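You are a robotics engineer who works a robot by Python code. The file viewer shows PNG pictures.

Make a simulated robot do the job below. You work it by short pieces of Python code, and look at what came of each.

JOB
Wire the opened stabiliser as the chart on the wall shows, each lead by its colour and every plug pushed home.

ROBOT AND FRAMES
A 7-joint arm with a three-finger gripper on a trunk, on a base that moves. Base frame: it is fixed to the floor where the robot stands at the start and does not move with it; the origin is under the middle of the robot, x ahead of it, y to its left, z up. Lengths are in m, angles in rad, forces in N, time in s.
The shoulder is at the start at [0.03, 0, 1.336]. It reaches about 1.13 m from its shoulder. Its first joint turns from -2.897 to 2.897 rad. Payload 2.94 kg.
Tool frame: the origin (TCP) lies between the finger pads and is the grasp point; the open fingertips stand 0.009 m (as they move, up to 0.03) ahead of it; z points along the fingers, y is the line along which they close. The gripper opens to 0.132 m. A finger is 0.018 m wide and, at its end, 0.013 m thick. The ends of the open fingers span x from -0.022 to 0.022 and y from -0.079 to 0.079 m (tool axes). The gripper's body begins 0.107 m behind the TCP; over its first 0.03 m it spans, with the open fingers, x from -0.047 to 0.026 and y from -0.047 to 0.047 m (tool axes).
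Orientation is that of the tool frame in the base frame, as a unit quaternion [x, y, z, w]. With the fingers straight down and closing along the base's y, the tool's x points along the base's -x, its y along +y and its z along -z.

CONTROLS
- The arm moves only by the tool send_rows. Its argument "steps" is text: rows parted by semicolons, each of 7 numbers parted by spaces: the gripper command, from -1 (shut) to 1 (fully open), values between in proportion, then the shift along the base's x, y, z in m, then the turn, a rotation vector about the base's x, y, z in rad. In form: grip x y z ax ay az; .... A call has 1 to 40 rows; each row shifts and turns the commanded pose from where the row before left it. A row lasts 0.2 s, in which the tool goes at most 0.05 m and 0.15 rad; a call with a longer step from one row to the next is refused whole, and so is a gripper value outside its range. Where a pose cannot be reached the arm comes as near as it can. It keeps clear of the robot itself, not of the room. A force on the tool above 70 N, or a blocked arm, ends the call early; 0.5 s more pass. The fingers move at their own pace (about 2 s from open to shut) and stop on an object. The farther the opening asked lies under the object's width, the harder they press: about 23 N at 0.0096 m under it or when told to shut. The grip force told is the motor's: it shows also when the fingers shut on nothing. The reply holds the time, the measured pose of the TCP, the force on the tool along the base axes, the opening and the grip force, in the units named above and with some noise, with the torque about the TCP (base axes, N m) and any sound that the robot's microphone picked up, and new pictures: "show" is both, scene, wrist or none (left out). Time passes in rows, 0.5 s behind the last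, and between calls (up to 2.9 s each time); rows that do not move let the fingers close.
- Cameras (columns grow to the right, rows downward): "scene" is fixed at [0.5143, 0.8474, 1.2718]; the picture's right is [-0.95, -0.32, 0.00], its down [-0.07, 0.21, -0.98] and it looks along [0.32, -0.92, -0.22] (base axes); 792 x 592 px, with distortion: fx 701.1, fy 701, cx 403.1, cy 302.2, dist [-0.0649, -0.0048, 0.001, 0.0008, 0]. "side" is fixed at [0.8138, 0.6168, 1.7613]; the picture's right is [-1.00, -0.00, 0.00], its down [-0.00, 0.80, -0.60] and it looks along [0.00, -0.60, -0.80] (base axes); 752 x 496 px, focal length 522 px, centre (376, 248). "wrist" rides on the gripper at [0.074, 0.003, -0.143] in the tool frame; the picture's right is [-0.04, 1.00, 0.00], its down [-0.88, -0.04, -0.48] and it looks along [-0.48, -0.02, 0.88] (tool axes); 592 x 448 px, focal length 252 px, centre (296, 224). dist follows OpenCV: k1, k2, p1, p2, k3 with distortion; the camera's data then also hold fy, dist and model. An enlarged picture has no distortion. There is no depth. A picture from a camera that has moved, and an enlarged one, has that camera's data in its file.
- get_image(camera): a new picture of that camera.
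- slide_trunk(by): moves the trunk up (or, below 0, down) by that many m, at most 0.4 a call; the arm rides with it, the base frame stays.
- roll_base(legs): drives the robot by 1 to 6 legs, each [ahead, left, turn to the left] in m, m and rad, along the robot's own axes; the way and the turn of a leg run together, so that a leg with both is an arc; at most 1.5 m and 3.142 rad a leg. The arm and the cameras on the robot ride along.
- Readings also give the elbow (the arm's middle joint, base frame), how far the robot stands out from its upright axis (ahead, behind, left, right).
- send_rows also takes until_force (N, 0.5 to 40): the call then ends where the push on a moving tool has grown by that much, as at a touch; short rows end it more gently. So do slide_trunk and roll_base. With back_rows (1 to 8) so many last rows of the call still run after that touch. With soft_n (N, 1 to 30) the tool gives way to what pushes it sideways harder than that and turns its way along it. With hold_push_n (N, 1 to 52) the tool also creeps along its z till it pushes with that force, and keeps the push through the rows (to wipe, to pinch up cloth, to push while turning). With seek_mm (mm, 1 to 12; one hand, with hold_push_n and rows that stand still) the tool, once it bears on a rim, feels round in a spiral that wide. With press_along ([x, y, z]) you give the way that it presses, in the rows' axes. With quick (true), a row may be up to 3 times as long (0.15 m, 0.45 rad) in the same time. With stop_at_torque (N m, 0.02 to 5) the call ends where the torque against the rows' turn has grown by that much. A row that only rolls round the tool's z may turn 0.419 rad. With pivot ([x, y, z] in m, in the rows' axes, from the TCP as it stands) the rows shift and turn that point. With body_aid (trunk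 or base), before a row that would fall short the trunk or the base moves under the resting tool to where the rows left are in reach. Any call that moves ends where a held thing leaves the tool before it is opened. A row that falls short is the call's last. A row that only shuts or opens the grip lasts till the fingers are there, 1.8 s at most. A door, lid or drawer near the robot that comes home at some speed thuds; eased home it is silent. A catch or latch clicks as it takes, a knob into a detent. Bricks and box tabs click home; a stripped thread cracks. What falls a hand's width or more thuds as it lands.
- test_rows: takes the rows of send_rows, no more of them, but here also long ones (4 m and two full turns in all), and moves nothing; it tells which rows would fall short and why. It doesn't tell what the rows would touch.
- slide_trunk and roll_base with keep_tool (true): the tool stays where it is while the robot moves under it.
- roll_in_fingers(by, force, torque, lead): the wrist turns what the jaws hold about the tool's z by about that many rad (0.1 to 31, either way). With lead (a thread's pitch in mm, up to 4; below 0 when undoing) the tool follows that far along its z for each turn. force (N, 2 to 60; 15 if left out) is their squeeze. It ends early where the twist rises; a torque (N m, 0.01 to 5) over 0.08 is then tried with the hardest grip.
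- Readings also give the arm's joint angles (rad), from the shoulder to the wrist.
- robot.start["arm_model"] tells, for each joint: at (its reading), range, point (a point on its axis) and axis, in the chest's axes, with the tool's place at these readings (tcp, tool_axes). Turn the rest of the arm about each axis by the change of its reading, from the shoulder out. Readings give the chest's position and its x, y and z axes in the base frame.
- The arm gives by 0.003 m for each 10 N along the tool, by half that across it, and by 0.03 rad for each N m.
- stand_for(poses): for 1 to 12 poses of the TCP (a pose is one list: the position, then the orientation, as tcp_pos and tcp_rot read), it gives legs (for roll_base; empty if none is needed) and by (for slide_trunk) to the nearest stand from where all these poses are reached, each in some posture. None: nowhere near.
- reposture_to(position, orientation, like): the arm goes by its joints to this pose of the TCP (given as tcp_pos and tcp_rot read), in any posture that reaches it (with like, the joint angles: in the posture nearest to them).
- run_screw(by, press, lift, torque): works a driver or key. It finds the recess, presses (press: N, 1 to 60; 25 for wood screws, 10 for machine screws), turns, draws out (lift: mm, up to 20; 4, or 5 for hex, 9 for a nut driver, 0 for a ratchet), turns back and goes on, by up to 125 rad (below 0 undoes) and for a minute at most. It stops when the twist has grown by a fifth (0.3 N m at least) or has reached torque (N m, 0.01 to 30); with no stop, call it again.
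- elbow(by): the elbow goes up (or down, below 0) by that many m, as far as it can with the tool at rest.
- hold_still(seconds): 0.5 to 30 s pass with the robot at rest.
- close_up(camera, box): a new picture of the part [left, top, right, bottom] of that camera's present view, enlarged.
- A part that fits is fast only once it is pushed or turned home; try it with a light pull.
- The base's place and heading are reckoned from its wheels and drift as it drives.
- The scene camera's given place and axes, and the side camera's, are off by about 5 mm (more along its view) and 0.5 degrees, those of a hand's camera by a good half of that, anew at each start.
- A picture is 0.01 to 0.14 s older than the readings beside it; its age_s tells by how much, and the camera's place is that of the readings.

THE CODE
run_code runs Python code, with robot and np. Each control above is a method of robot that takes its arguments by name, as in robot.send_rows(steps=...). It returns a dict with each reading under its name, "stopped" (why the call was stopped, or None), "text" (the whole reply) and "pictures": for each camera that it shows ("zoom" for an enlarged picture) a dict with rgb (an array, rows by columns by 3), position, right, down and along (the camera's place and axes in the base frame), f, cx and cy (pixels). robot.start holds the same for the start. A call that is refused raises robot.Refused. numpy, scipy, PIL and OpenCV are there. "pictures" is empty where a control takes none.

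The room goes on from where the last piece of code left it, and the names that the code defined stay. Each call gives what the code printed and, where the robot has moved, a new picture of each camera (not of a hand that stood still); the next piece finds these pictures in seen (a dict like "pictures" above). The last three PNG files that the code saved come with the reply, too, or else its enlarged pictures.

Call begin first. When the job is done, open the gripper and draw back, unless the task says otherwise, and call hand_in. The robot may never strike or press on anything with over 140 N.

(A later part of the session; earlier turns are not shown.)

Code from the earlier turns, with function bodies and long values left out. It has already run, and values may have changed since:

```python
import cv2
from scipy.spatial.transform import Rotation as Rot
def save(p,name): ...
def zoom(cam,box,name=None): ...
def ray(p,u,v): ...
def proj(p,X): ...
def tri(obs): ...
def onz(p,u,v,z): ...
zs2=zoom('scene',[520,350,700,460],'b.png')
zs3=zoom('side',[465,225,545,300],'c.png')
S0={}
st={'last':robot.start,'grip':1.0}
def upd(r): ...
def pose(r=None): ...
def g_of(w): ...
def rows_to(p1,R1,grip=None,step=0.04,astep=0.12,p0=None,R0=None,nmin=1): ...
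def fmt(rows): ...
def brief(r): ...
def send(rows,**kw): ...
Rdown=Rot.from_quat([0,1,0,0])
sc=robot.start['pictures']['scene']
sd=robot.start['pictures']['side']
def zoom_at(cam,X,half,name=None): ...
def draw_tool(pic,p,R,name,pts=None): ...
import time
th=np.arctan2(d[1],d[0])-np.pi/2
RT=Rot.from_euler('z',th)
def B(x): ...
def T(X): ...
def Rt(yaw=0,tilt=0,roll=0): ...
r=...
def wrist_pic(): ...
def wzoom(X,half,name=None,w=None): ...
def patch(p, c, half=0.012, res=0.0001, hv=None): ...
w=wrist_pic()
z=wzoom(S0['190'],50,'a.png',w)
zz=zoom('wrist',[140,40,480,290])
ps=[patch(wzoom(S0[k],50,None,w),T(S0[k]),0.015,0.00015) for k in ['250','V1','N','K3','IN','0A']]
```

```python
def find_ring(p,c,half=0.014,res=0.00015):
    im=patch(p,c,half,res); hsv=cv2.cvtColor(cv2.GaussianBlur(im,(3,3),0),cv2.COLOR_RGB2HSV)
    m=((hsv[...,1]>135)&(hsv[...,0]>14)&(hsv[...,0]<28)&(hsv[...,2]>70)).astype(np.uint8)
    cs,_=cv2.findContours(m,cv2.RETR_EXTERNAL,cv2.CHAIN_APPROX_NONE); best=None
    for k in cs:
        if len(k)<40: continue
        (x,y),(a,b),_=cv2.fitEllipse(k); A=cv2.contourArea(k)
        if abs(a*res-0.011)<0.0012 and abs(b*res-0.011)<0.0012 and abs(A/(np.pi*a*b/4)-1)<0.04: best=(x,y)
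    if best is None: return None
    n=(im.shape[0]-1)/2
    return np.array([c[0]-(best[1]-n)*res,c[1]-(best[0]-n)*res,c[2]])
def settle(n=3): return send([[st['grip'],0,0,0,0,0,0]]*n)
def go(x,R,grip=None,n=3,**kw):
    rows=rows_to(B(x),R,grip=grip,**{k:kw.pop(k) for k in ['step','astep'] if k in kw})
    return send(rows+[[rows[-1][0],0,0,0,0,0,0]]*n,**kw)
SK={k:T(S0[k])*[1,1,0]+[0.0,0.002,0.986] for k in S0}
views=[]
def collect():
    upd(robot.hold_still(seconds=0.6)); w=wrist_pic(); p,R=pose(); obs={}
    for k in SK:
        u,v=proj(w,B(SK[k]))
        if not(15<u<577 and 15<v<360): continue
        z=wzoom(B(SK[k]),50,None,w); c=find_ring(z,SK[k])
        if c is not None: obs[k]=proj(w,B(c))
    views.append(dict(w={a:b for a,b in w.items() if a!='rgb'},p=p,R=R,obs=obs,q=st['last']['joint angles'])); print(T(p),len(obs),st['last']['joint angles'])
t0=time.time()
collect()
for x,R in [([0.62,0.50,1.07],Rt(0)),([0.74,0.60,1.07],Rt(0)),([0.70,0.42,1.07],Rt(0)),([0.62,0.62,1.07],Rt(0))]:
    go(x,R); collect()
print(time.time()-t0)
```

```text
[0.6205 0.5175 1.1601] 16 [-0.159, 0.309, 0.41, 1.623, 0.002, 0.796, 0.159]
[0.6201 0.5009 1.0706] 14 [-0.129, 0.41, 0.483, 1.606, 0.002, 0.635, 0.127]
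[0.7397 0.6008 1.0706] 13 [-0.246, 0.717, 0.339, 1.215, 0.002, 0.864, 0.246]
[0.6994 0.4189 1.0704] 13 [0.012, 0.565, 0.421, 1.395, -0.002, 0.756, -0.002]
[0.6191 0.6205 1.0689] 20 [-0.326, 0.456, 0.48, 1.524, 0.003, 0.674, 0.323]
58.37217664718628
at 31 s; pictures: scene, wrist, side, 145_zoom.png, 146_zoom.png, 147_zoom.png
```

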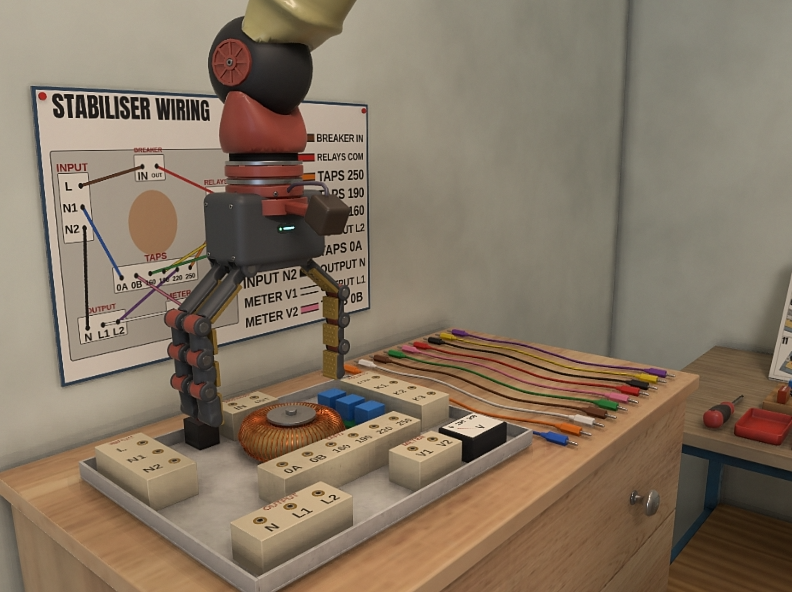

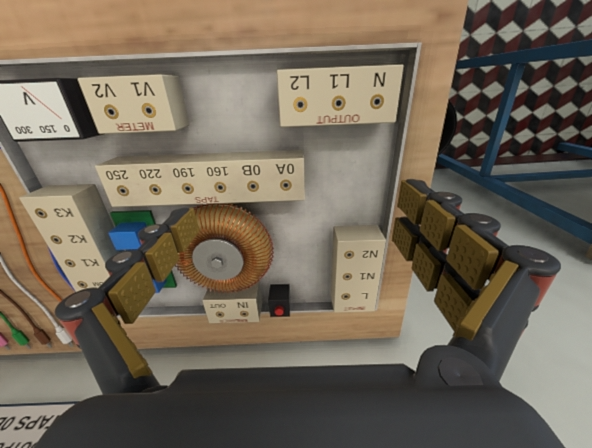

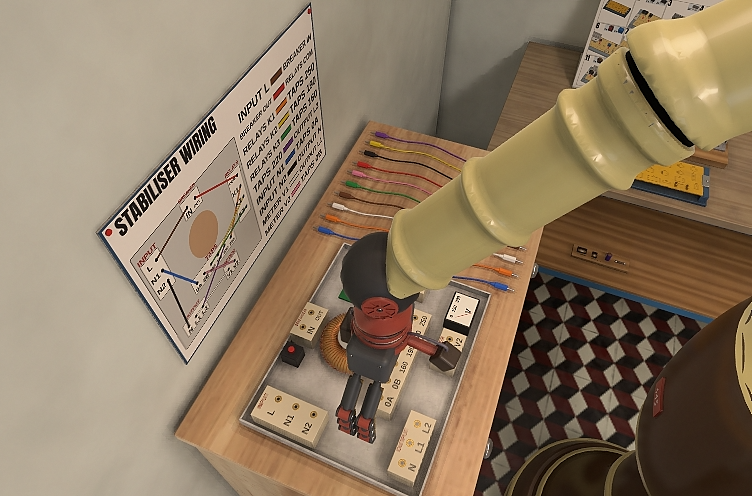

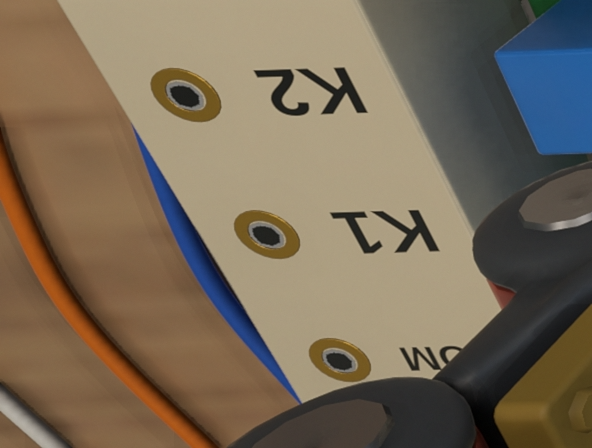

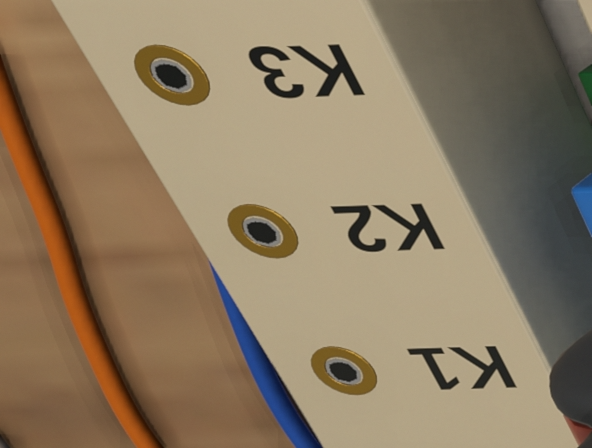

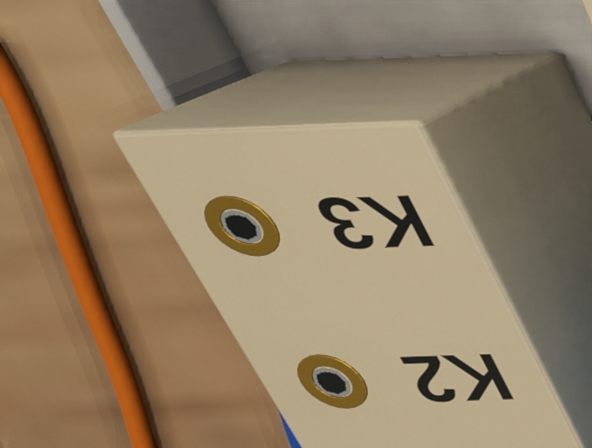

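```python
for x,R in [([0.66,0.54,1.08],Rt(90)),([0.66,0.54,1.08],Rt(150)),([0.66,0.54,1.08],Rt(60)),([0.66,0.52,1.08],Rt(-90)),([0.66,0.52,1.08],Rt(-150)),([0.64,0.52,1.08],Rt(-45)),([0.60,0.54,1.08],Rt(0,-20)),([0.54,0.54,1.09],Rt(0,20))]:
    go(x,R); collect()
from scipy.optimize import least_squares
keys=list(SK)
def camfix(w,he):
    M=np.stack([w['right'],w['down'],w['along']],1)
    M2=M@Rot.from_rotvec(he[3:6]).as_matrix()
    o=dict(w); o['position']=np.array(w['position'])+M@he[:3]; o['right'],o['down'],o['along']=M2.T
    return o
def res(x,perview=False):
    he=x[:6]; P=x[6:66].reshape(20,3); out=[]
    for i,vw in enumerate(views):
        c=camfix(vw['w'],he); rr=[]
        for k,uv in vw['obs'].items():
            X=B(P[keys.index(k)]); d=(X-c['position'])@c['along']
            rr.append((proj(c,X)-uv)*d/c['f']*1000)
        rr=np.array(rr); out.append(rr if perview else rr.ravel())
    return out if perview else np.concatenate(out)
x0=np.r_[np.zeros(6),np.array([SK[k] for k in keys]).ravel()]
s=least_squares(res,x0,x_scale=0.001); print('he',s.x[:6],'rms mm',np.sqrt(np.mean(s.fun**2)))
for rr in res(s.x,True): print(rr.mean(0),rr.std(0))
for k,P in zip(keys,s.x[6:].reshape(20,3)): print(k,P)
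save(np.zeros((8,8,3),np.uint8),'a.png')
```

```text
[0.6616 0.5397 1.0804] 15 [-0.182, 0.487, 0.457, 1.461, 0.003, 0.733, -1.381]
[0.6606 0.5408 1.0805] 15 [-0.183, 0.482, 0.464, 1.461, 0.003, 0.731, -2.44]
[0.6604 0.54   1.0805] 14 [-0.183, 0.475, 0.471, 1.463, 0.002, 0.728, -0.864]
[0.6583 0.5194 1.0802] 14 [-0.15, 0.469, 0.485, 1.466, 0.007, 0.721, 1.724]
[0.661  0.5214 1.0799] 11 [-0.155, 0.469, 0.489, 1.461, -0.007, 0.717, 2.775]
[0.6406 0.5201 1.0798] 16 [-0.155, 0.426, 0.515, 1.51, 0.003, 0.691, 0.948]
[0.5991 0.5407 1.0803] 13 [-0.171, 0.576, 0.442, 1.375, 0.075, 1.089, 0.127]
[0.5398 0.5399 1.0894] 16 [-0.278, -0.054, 0.869, 1.829, -0.543, 0.188, 0.796]
he [-0.0001 -0.0002 -0.0016 -0.0005  0.0023 -0.0012] rms mm 0.5749302522814065
[ 0.0713 -0.9199] [0.1151 0.1339]
[ 0.2973 -0.1956] [0.2157 0.2809]
[-0.0448 -0.1421] [0.2034 0.1235]
[0.0211 0.4062] [0.176  0.0727]
[1.0959 0.4292] [0.2287 0.194 ]
[ 0.166  -0.6169] [0.1473 0.2713]
[ 0.3198 -0.1056] [0.1619 0.1612]
[0.4239 0.0668] [0.2426 0.1215]
[-0.8084 -0.2343] [0.1832 0.2588]
[-0.3175 -0.6603] [0.3362 0.4752]
[-0.2714  0.2725] [0.366  0.2245]
[-0.5343  0.736 ] [0.1769 0.1558]
[-0.8772  0.7471] [0.228  0.2899]
L [0.763  0.6742 0.992 ]
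N1 [0.7327 0.6743 0.9921]
N2 [0.7021 0.6734 0.9936]
N [0.5561 0.6871 0.9923]
L1 [0.5559 0.6567 0.9925]
L2 [0.5558 0.6264 0.9926]
0A [0.6218 0.611  0.993 ]
0B [0.6217 0.5808 0.9931]
160 [0.6216 0.5508 0.9932]
190 [0.6214 0.5207 0.9932]
220 [0.6213 0.4907 0.9933]
250 [0.6211 0.4606 0.9933]
V1 [0.5553 0.506  0.9934]
V2 [0.555  0.476  0.9937]
IN [0.7867 0.5501 0.9922]
OUT [0.7859 0.5199 0.9927]
COM [0.731  0.3727 0.9929]
K1 [0.7012 0.3723 0.9927]
K2 [0.6708 0.3732 0.9938]
K3 [0.6408 0.3734 0.9939]
at 62 s; pictures: scene, wrist, side, a.png
```

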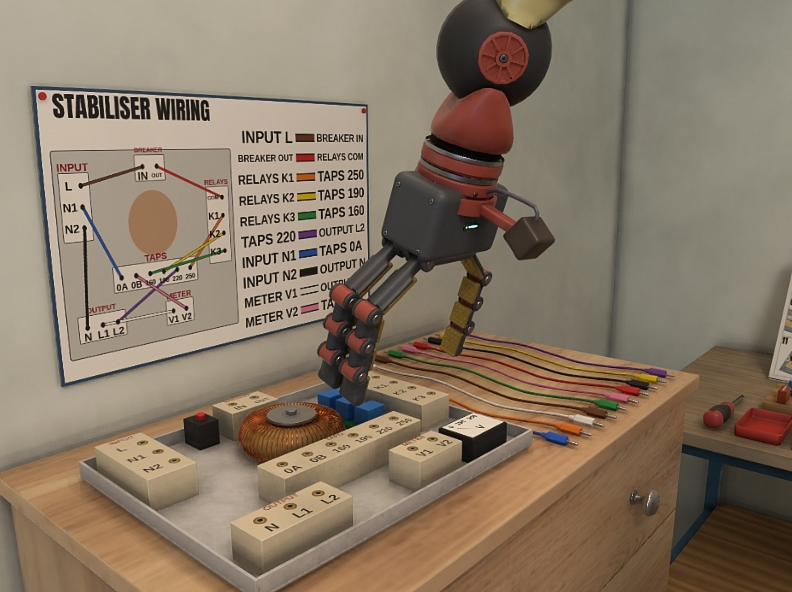

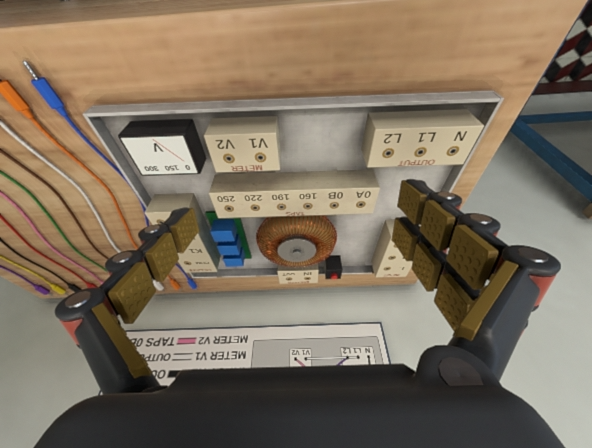

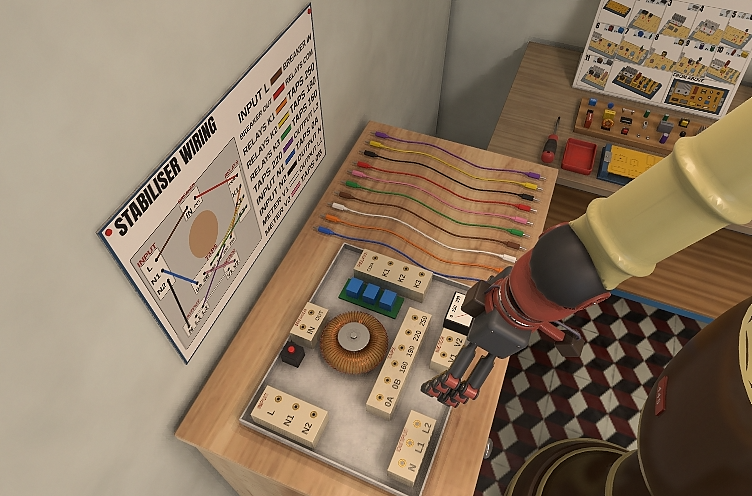

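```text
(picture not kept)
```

```python
go([0.50,0.20,1.12],Rt(0))
nv=len(views)
def res2(x):
    he=x[:6]; P=np.c_[x[6:46].reshape(20,2),np.full(20,x[46])]; pv=x[47:].reshape(nv,6); out=[he[:3]/0.003,he[3:]/0.006]
    for i,vw in enumerate(views):
        c=camfix(camfix(vw['w'],he),pv[i])
        X=B(np.array([P[keys.index(k)] for k in vw['obs']])); uv=np.array(list(vw['obs'].values()))
        out+= [((proj(c,X)-uv)/0.1).ravel(),pv[i,:3]/0.0007,pv[i,3:]/0.002]
    return np.concatenate(out)
x0=np.r_[s.x[:6],s.x[6:].reshape(20,3)[:,:2].ravel(),0.993,np.zeros(nv*6)]
s2=least_squares(res2,x0,x_scale=0.001); HE=s2.x[:6]; print('he',HE,'z',s2.x[46],np.sqrt(np.mean(s2.fun**2)))
print(s2.x[47:].reshape(nv,6)*1000)
for k,P in zip(keys,s2.x[6:46].reshape(20,2)): SK[k]=np.r_[P,s2.x[46]]; print(k,SK[k])
ZS=s2.x[46]
FIX={}
for cam,c0 in [('scene',sc),('side',sd)]:
    obs={}
    for k in keys:
        z=zoom_at(cam,S0[k],66); c=find_ring(z,T(S0[k]),half=0.025)
        if c is not None: obs[k]=(z,proj(z,B(c)))
    def r3(h): return np.r_[np.concatenate([(proj(camfix(z,h),B(SK[k]))-uv)/0.7 for k,(z,uv) in obs.items()]),h[:3]/0.008,h[3:]/0.01]
    s3=least_squares(r3,np.zeros(6),x_scale=0.001); FIX[cam]=s3.x; print(cam,len(obs),s3.x,np.sqrt(np.mean(s3.fun**2)))
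FIX['wrist']=HE
save(np.zeros((8,8,3),np.uint8),'a.png')
```

```text
he [-0.     -0.0012 -0.0021 -0.0049  0.0017  0.0002] z 0.9939100353355469 0.2527961311097507
[[ 0.0926 -1.111  -0.2217  0.5924  0.2547  0.6301]
 [ 0.0872 -0.1056 -0.6491  0.0224  1.3505  0.2505]
 [-0.1874  0.4276 -0.2067  1.6289 -0.4488  0.5729]
 [ 0.1085  0.4446 -0.3611  0.6537  0.2647  0.637 ]
 [ 0.715   0.368   0.7789 -0.5718  0.5288  0.138 ]
 [ 0.0595 -0.6508 -0.1473 -0.7264  1.2038  1.1648]
 [ 0.2664 -0.0733  0.3668 -1.0265  0.5684 -0.9346]
 [ 0.4351  0.0654  0.3164  0.016   0.7581 -0.864 ]
 [-0.7352 -0.0579  0.2528  0.8832 -1.3288 -0.4135]
 [-0.1534 -0.2658 -1.1882 -0.0753 -0.891  -0.7147]
 [ 0.0179 -0.0879  0.688  -0.433  -0.7694  0.3174]
 [-0.1245  0.4671  0.3353 -0.1561 -0.6489 -1.1058]
 [-0.5816  0.5176 -0.0815 -1.3504 -0.6525  0.3485]]
L [0.7623 0.6732 0.9939]
N1 [0.7323 0.6734 0.9939]
N2 [0.7023 0.6735 0.9939]
N [0.5562 0.6865 0.9939]
L1 [0.556  0.6564 0.9939]
L2 [0.5558 0.6264 0.9939]
0A [0.6218 0.611  0.9939]
0B [0.6216 0.5809 0.9939]
160 [0.6214 0.5509 0.9939]
190 [0.6212 0.5208 0.9939]
220 [0.6211 0.4908 0.9939]
250 [0.6209 0.4608 0.9939]
V1 [0.5551 0.5062 0.9939]
V2 [0.5549 0.4762 0.9939]
IN [0.7856 0.5499 0.9939]
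OUT [0.7854 0.5198 0.9939]
COM [0.7305 0.373  0.9939]
K1 [0.7004 0.3732 0.9939]
K2 [0.6704 0.3734 0.9939]
K3 [0.6404 0.3735 0.9939]
scene 20 [-0.0029 -0.0029  0.003   0.0041  0.0064  0.0039] 0.22337649992139205
side 20 [-0.0043  0.0001 -0.0018 -0.001   0.0036  0.0015] 0.11616409114777188
at 65 s; pictures: scene, wrist, side, a.png
```

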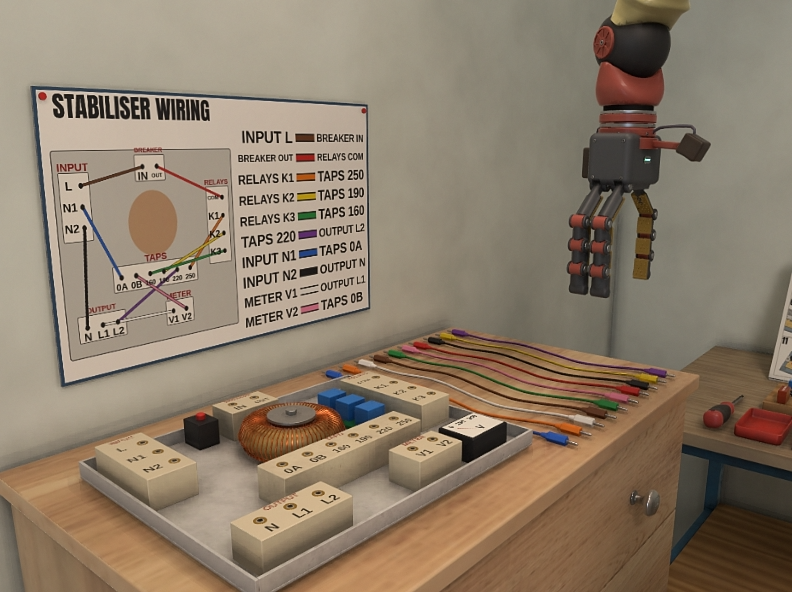

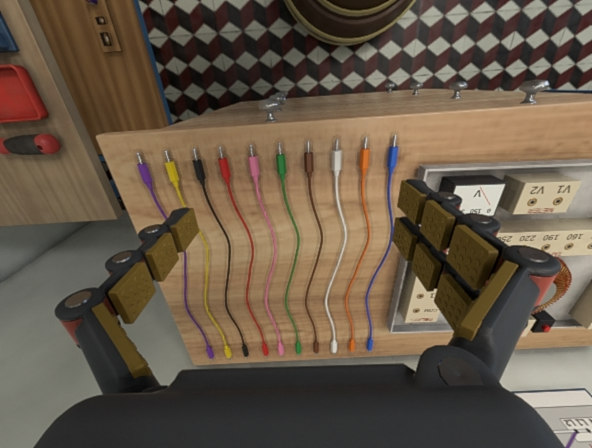

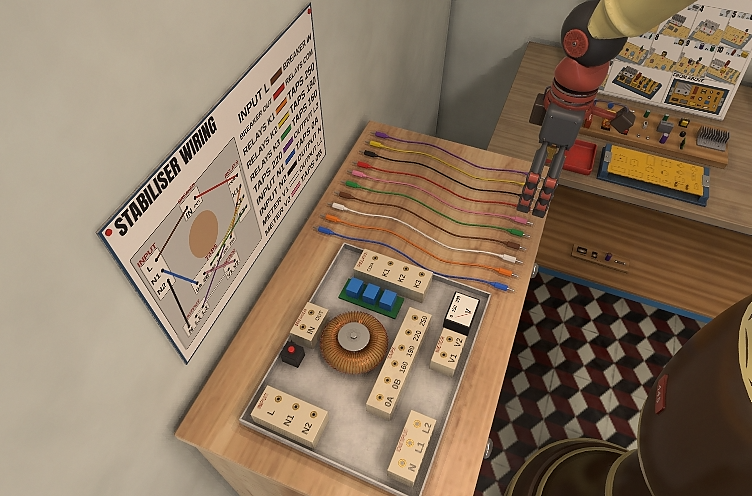

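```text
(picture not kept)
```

```python
def cz(cam,x,half=None,name=None):
    # calibrated zoom on table-frame point x
    if cam=='wrist': z=wzoom(B(x),half or 50)
    else: z=zoom_at(cam,B(x),half or 66)
    z=camfix(z,FIX[cam])
    if name: save(z,name)
    return z
def full(cam): return camfix(robot.get_image(camera=cam)['pictures'][cam],FIX[cam])
def triT(obs):
    X,e=tri(obs); return T(X),e
def top(p,c,half,res,hv=None,step=0.01,name=None):
    hv=hv or half
    im=patch(p,c,half,res,hv).copy(); n=(im.shape[0]-1)/2; m=(im.shape[1]-1)/2
    ov=im.copy()
    us=np.arange(np.ceil((c[0]-half)/step),np.floor((c[0]+half)/step)+1)*step
    vs=np.arange(np.ceil((c[1]-hv)/step),np.floor((c[1]+hv)/step)+1)*step
    for u in us: y=int(round(n-(u-c[0])/res)); cv2.line(ov,(0,y),(im.shape[1],y),(0,255,255),1)
    for v in vs: x=int(round(m-(v-c[1])/res)); cv2.line(ov,(x,0),(x,im.shape[0]),(0,255,255),1)
    im=cv2.addWeighted(im,0.75,ov,0.25,0)
    for u in us: y=int(round(n-(u-c[0])/res)); cv2.putText(im,'%d'%round(u*1000),(2,y-2),0,0.4,(255,255,255),1)
    for v in vs: x=int(round(m-(v-c[1])/res)); cv2.putText(im,'%d'%round(v*1000),(x+2,12),0,0.4,(255,255,255),1)
    if name: save(im,name)
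    return im
f1=camfix(zs2,FIX['scene']); f2=camfix(zs3,FIX['side'])
for n,a,b in [('blue tip',(253,462),(441,434)),('orange tip',(313,421),(468,339)),('white tip',(368,382),(494,247)),('brown tip',(421,346),(518,159)),('green tip',(470,313),(542,75)),('tray corner',(55,398),(287,453))]:
    print(n,*triT([(f1,*a),(f2,*b)]))
zw=cz('wrist',[0.50,0.21,0.957],50)
top(zw,[0.50,0.21,0.957],0.04,0.00012,0.055,name='a.png')
W0=full('wrist'); zw2=camfix(zoom('wrist',[100,110,440,370]),HE)
top(zw2,[0.67,0.16,0.953],0.23,0.0005,0.22,step=0.05,name='b.png')
zsc=cz('scene',[0.50,0.31,0.957],40,'c.png')
```

```text
blue tip [0.478  0.3164 0.9569] [0.0001, 0.0001]
orange tip [0.4786 0.2824 0.9569] [0.0, 0.0]
white tip [0.4794 0.2484 0.9571] [0.0002, 0.0002]
brown tip [0.4802 0.2142 0.9569] [0.0, 0.0]
green tip [0.4808 0.1803 0.9567] [0.0001, 0.0001]
tray corner [0.5154 0.3514 0.975 ] [0.0001, 0.0001]
at 65 s; pictures: a.png, b.png, c.png
```

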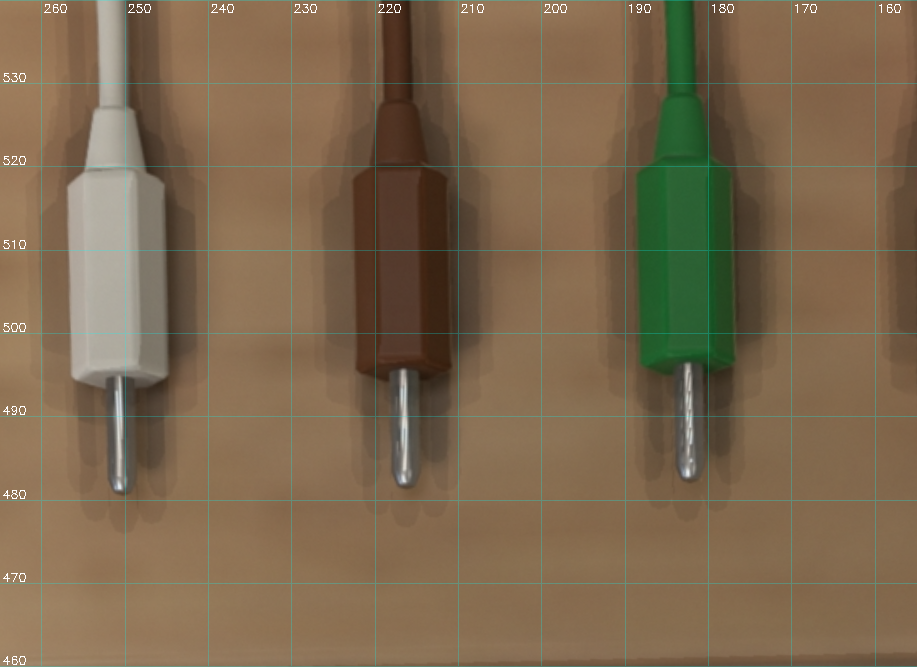

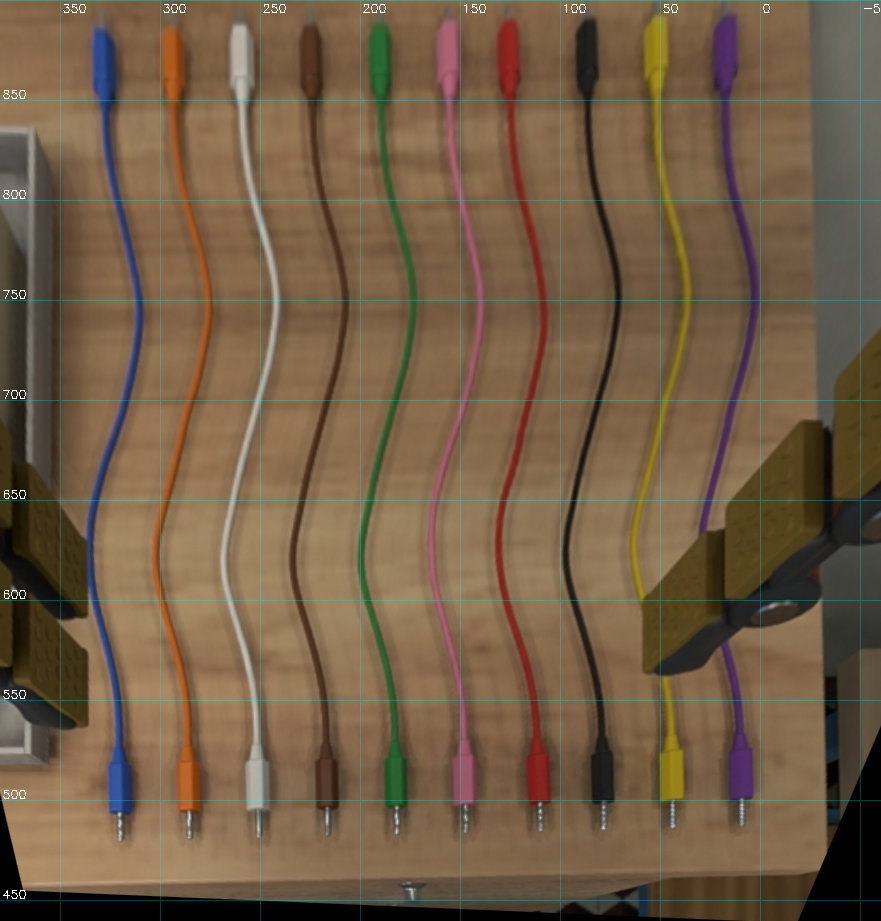

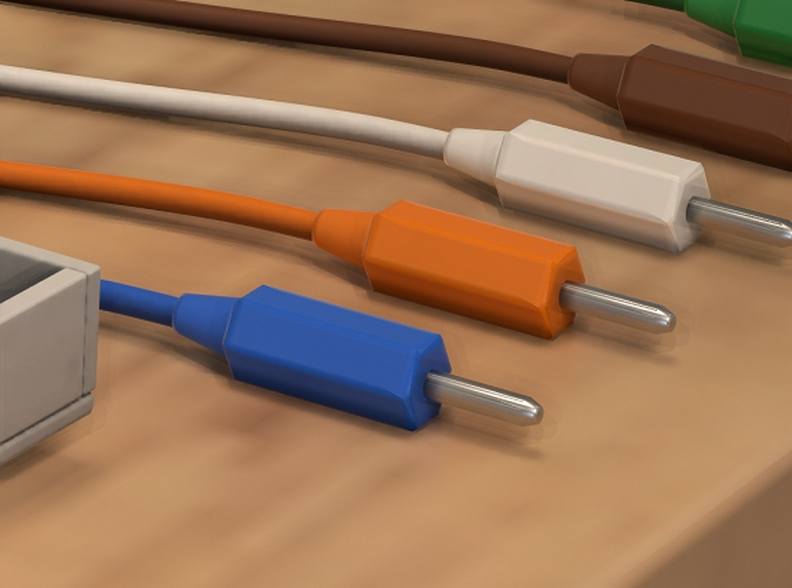

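```python
ZT=0.952
def tp(): 
    p,R=pose(); return T(p),RT.inv()*R
def say(tag=''):
    r=st['last']; p,R=tp(); e=(R*Rdown.inv()).as_euler('ZYX',degrees=True)
    print(tag,'t',r['time_s'],'uvz',p,'yaw/tilt/roll %.1f %.1f %.1f'%(e[0],-e[1],e[2]),'F',np.round(T(r.get('mean force',r['ft_force'])),1),'w',r['grip_width'],'gf',r['finger_force'],('STOP: '+r['stopped']) if r['stopped'] else '')
def fine(x,R,tol=0.0004,it=3,grip=None):
    for i in range(it):
        p,Rc=pose()
        if np.linalg.norm(B(x)-p)<tol and (R*Rc.inv()).magnitude()<0.006: break
        r=go(x,R,grip=grip,n=3)
        if r['stopped']: break
    return st['last']
def plug_lines(tip,a,upv=(0,0,1)):
    a=np.asarray(a,float);a=a/np.linalg.norm(a); b=np.cross(a,upv)
    if np.linalg.norm(b)<0.1: b=np.cross(a,[1,0,0])
    b/=np.linalg.norm(b); c=np.cross(b,a); L=[]
    def ring(s,r): return [tip-a*s+r*(np.cos(t)*b+np.sin(t)*c) for t in np.arange(7)*np.pi/3]
    r1,r2=ring(0.013,0.00577),ring(0.037,0.00577)
    L+=[r1,r2]+[[r1[i],r2[i]] for i in range(6)]+[[tip,tip-a*0.045]]
    return L
def pad_lines(wd=None):
    p,R=tp(); wd=st['last']['grip_width'] if wd is None else wd; L=[]
    for x0,x1,y in [(-0.009,0.009,-wd/2),(0.004,0.022,wd/2),(-0.022,-0.004,wd/2)]:
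        L.append([p+R.apply(v) for v in [(x0,y,0.004),(x1,y,0.004),(x1,y,0.03),(x0,y,0.03),(x0,y,0.004)]])
    return L
def over(pic,sets,name=None):
    im=pic['rgb'].copy()
    for L,col in sets:
        for l in L:
            uv=proj(pic,B(np.array(l))); cv2.polylines(im,[np.round(uv*16).astype(np.int32)],False,col,1,cv2.LINE_AA,4)
    if name: save(im,name)
    return im
tip=np.array([0.4815,0.2165,ZT+0.005]); yaw=0.8
a=-np.array([np.cos(np.radians(yaw)),np.sin(np.radians(yaw)),0])
OFF=0.0295
c=tip-a*OFF
go([c[0],c[1],1.05],Rt(yaw),grip=g_of(0.020)); fine([c[0],c[1],ZT+0.03+0.018],Rt(yaw)); say()
z1=cz('wrist',c+[0,0,0.008],50); over(z1,[(plug_lines(tip,a),(0,255,0)),(pad_lines(),(0,255,255))],'a.png')
z2=cz('scene',c+[0,0,0.012],50); over(z2,[(plug_lines(tip,a),(0,255,0)),(pad_lines(),(0,255,255))],'b.png')
```

```text
t 69.8 uvz [0.5122 0.2172 1.0003] yaw/tilt/roll 0.9 -0.2 0.2 F [ 0.2 -0.1  0.1] w 0.0195 gf 0.1
at 70 s; pictures: scene, wrist, side, a.png, b.png
```

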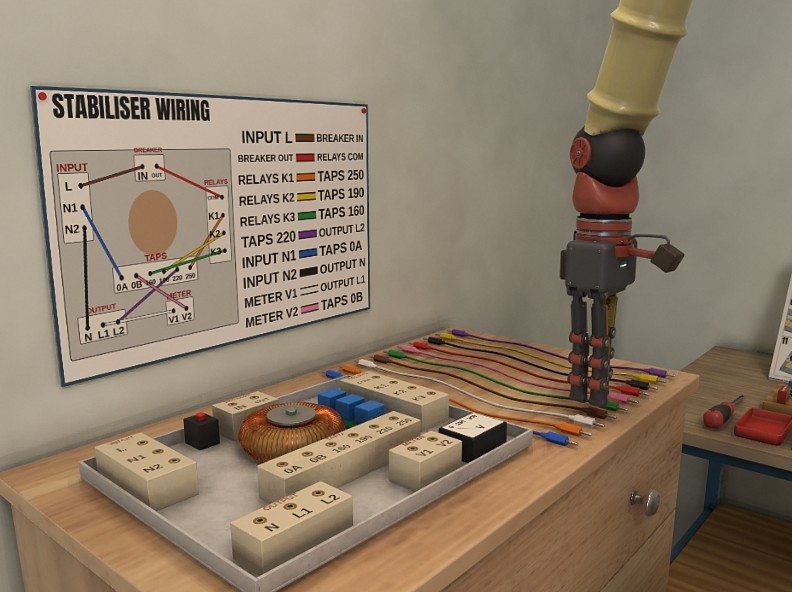

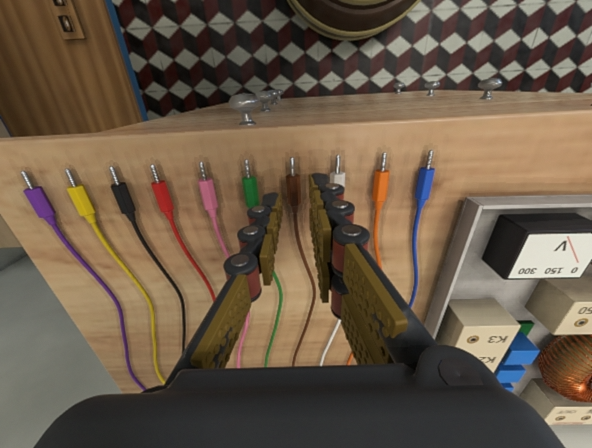

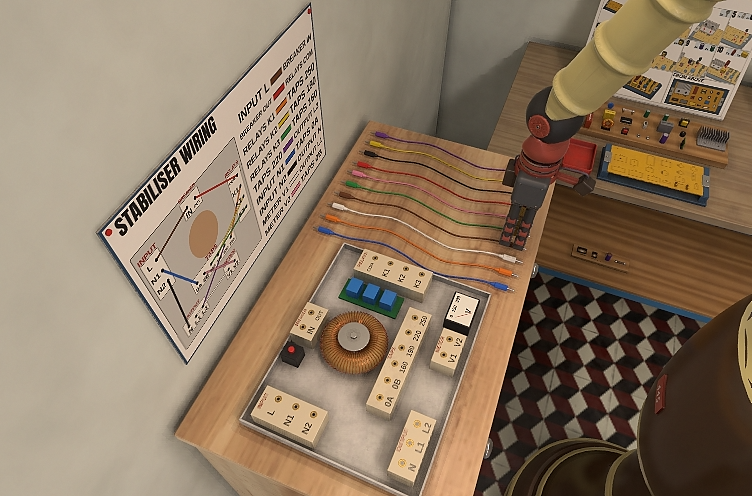

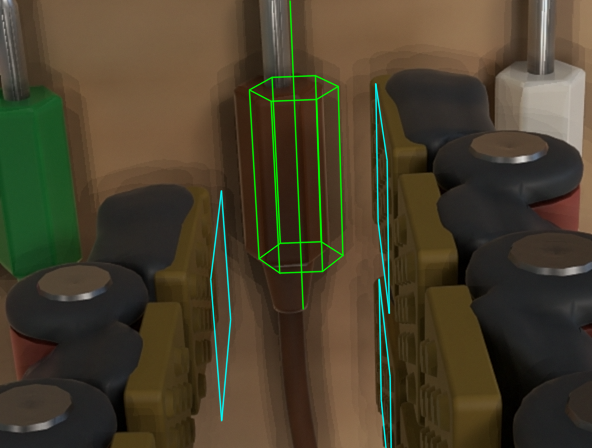

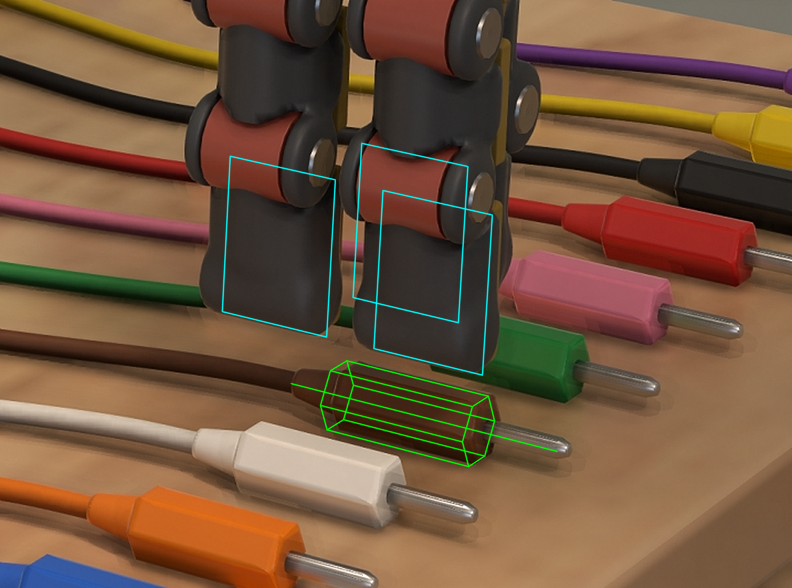

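```python
def rel(d,rv=(0,0,0),grip=None,step=0.04,astep=0.12,n=2,**kw):
    d=B(d); rv=B(rv); g=st['grip'] if grip is None else grip
    k=max(1,int(np.ceil(np.linalg.norm(d)/step)),int(np.ceil(np.linalg.norm(rv)/astep)))
    return send([[g,*(d/k),*(rv/k)]]*k+[[g,0,0,0,0,0,0]]*n,**kw)
rel([-0.0012,-0.0018,0]); say()
rel([0,0,-0.012],step=0.006); say()
r=rel([0,0,-0.010],step=0.001,n=0,until_force=2.0); say(); print(r['text'])
settle(); say()
z1=cz('wrist',c,50); over(z1,[(pad_lines(),(0,255,255))],'a.png')
z2=cz('scene',c+[0,0,0.012],50); over(z2,[(pad_lines(),(0,255,255))],'b.png')
```

```text
t 70.4 uvz [0.5105 0.2158 0.9991] yaw/tilt/roll 0.9 -0.2 0.2 F [-0.4  0.  -0.1] w 0.0195 gf 0.1 
 t 71.6 uvz [0.5108 0.2153 0.9875] yaw/tilt/roll 0.9 -0.2 0.2 F [ 0.6 -0.  -0.4] w 0.0195 gf 0.0 
 t 74.6 uvz [0.5103 0.2153 0.9786] yaw/tilt/roll 0.9 -0.2 0.2 F [ 0.2 -0.9  0. ] w 0.0195 gf 0.2 STOP: stopped in row 11: the force on the tool changed by as much as was asked; the commanded pose now lies on the row's line, as far along as the tool got
time_s: 74.6
tcp_pos: [0.5539, -0.0006, 0.9786]
tcp_rot: [0.191, 0.982, 0.002, -0.001]
ft_force: [-0.2, -0.9, 0.0]
ft_torque: [0.01, -0.01, 0.03]
grip_width: 0.0195
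finger_force: 0.2
joint angles: [0.431, 0.478, 0.546, 1.751, 0.005, 0.367, -0.449]
elbow: [0.4249, 0.1398, 1.6227]
joints allow a turn about the tool's z of: [3.316, -2.443]
trunk travel left (down, up): [-0.405, 0.135]
robot x, y, heading: [0.1806, 0.3785, -0.399]
stands out: [0.555, 0.293, 0.272, 0.27]
chest position: [0.1882, 0.3797, 1.3396]
chest axes: [[0.922, -0.3871, -0.0047], [0.3871, 0.922, 0.0009], [0.0039, -0.0027, 1.0]]
stopped in row 11: the force on the tool changed by as much as was asked; the commanded pose now lies on the row's line, as far along as the tool got
 t 75.2 uvz [0.5102 0.2153 0.9787] yaw/tilt/roll 0.9 -0.2 0.2 F [ 0.4 -0.1  0.2] w 0.0195 gf 0.1
at 75 s; pictures: scene, wrist, side, a.png, b.png
```

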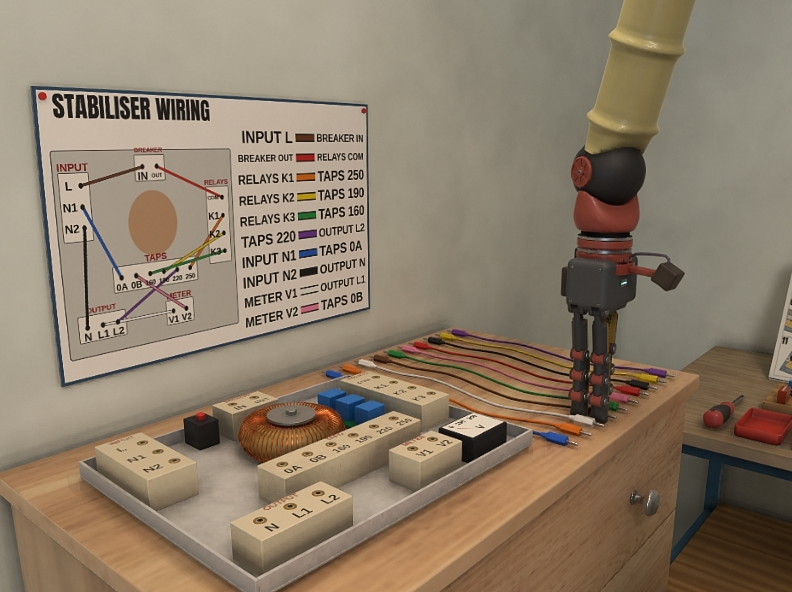

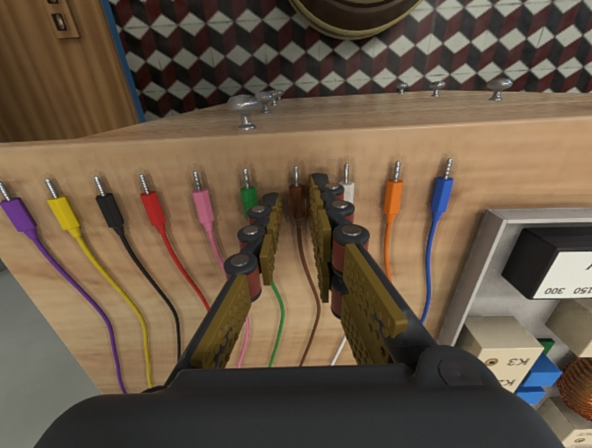

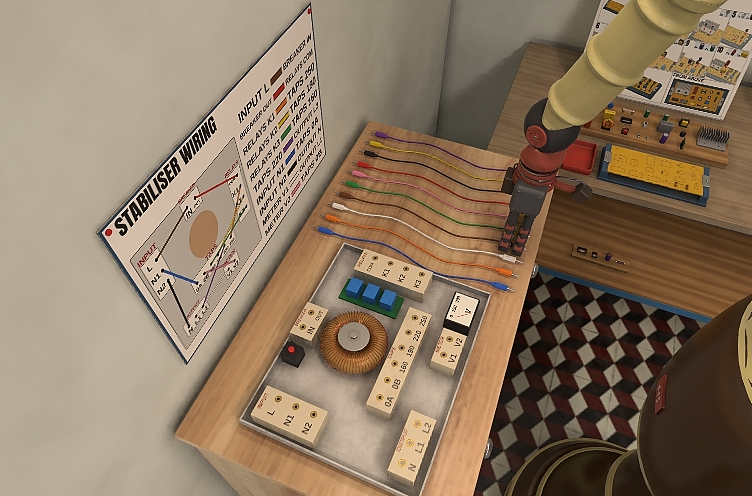

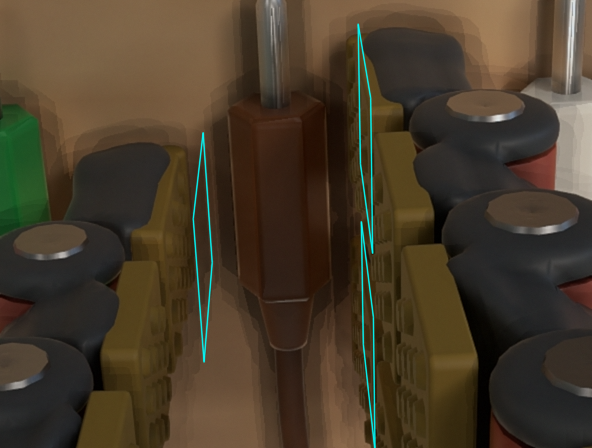

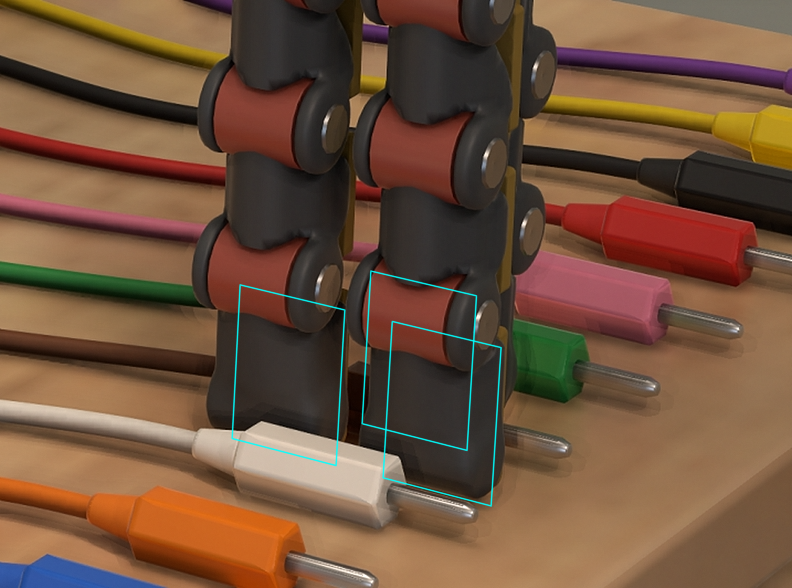

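```python
rel([0,0,-0.0007],n=4); say()
send([[g_of(0.0055),0,0,0,0,0,0]]*5); say()
rel([0,0,0.03],step=0.01,n=3); say()
p,R=tp()
z1=cz('wrist',p+[0,0,-0.025],50); over(z1,[(pad_lines(),(0,255,255))],'a.png')
z2=cz('scene',p+[0.02,0,-0.025],66); over(z2,[(pad_lines(),(0,255,255))],'b.png')
```

```text
t 76.3 uvz [0.5106 0.2141 0.9782] yaw/tilt/roll 0.9 -0.2 0.2 F [0.1 0.2 1.7] w 0.0195 gf 0.1 
 t 78.5 uvz [0.5109 0.2146 0.9789] yaw/tilt/roll 0.9 -0.3 0.3 F [-0.8  0.1  1.7] w 0.0117 gf 11.2 
 t 80.0 uvz [0.5103 0.2147 1.0083] yaw/tilt/roll 0.9 -0.3 0.3 F [0.2 0.1 0.1] w 0.0117 gf 11.8
at 80 s; pictures: scene, wrist, side, a.png, b.png
```

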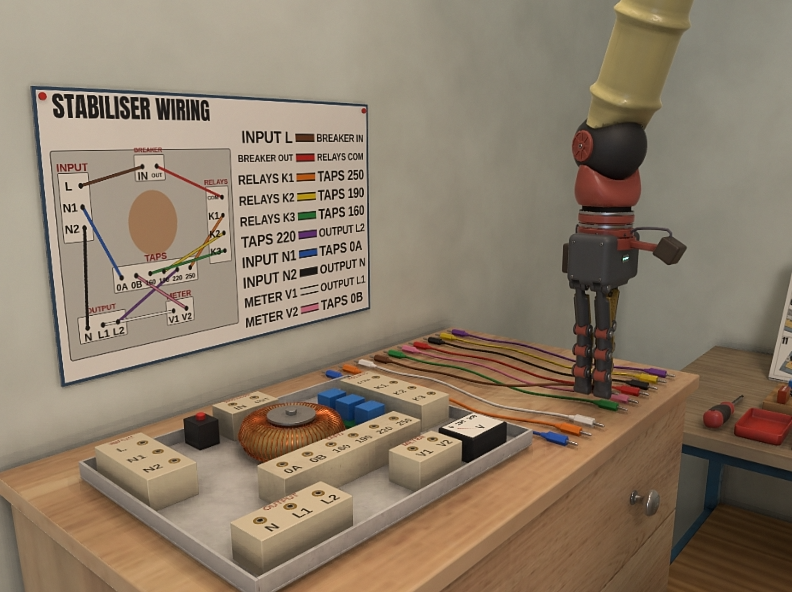

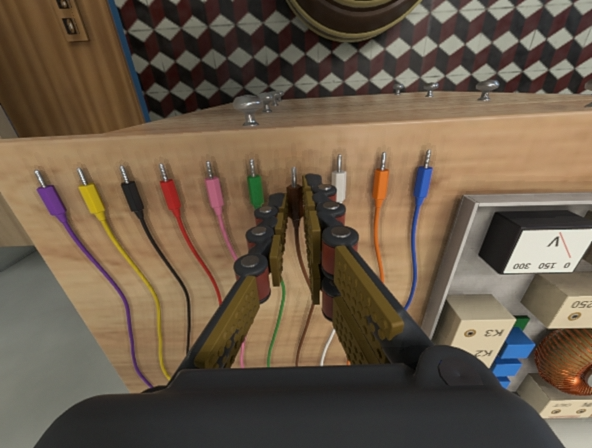

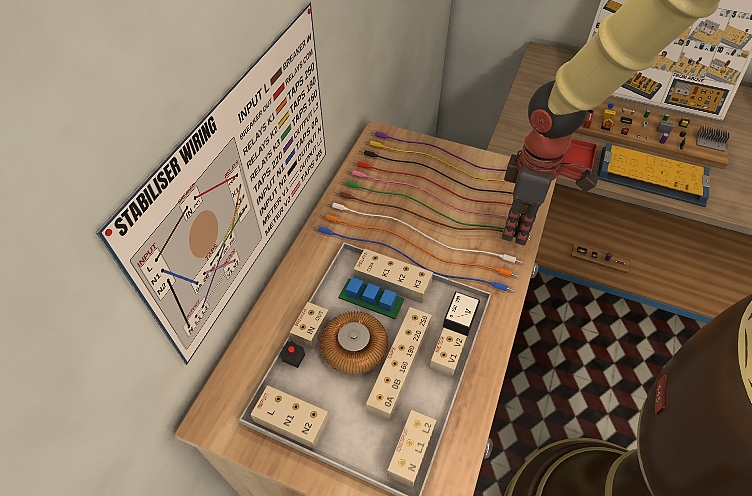

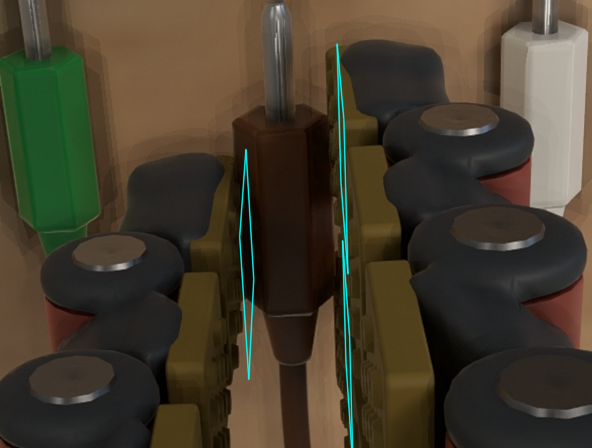

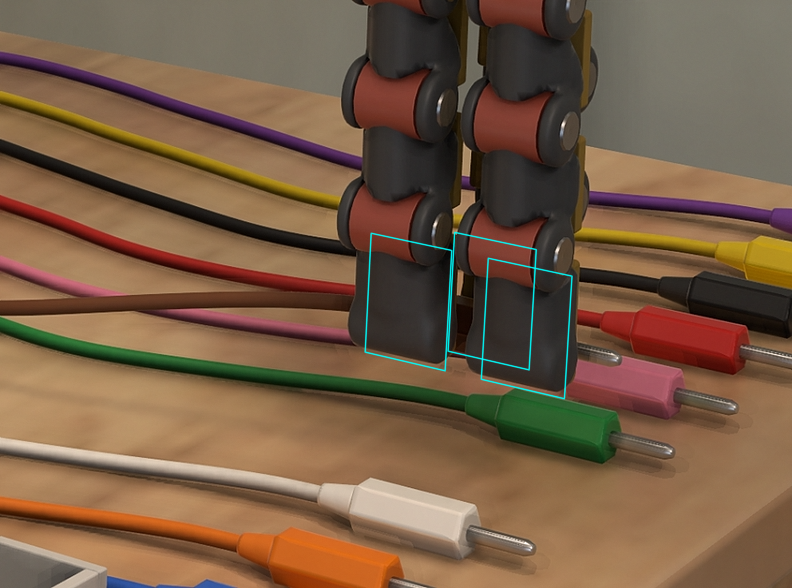

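```python
go([0.54,0.23,1.10],Rt(10),step=0.02); say()
go([0.596,0.36,1.10],Rt(90),step=0.02,astep=0.1); say()
print(robot.test_rows(steps=fmt(rows_to(B([0.596,0.355,1.01]),Rt(90,50))))['text'])
go([0.596,0.355,1.05],Rt(90,50),step=0.02,astep=0.08); say(); print(st['last']['joint angles'])
p,R=tp(); C=p+R.apply([0,0,0.024])
z1=cz('wrist',C,50); over(z1,[(pad_lines(),(0,255,255))],'a.png')
z2=cz('scene',C+[0,0,-0.02],66); over(z2,[(pad_lines(),(0,255,255))],'b.png')
z3=cz('side',C+[0,0,-0.02],62); over(z3,[(pad_lines(),(0,255,255))],'c.png')
```

```text
t 81.9 uvz [0.5406 0.2296 1.0991] yaw/tilt/roll 9.8 0.0 -0.3 F [-0.6  0.   0.1] w 0.0117 gf 11.9 
 t 86.2 uvz [0.5955 0.3598 1.1015] yaw/tilt/roll 90.2 0.2 0.3 F [0.2 0.1 0. ] w 0.0117 gf 12.2 
every row is in reach
 t 89.8 uvz [0.5969 0.3556 1.0492] yaw/tilt/roll 90.4 50.0 -0.5 F [-0.   0.3 -0. ] w 0.0117 gf 12.0 
[0.469, 0.679, 0.501, 1.438, 0.841, 1.173, -2.648]
at 90 s; pictures: scene, wrist, side, a.png, b.png, c.png
```

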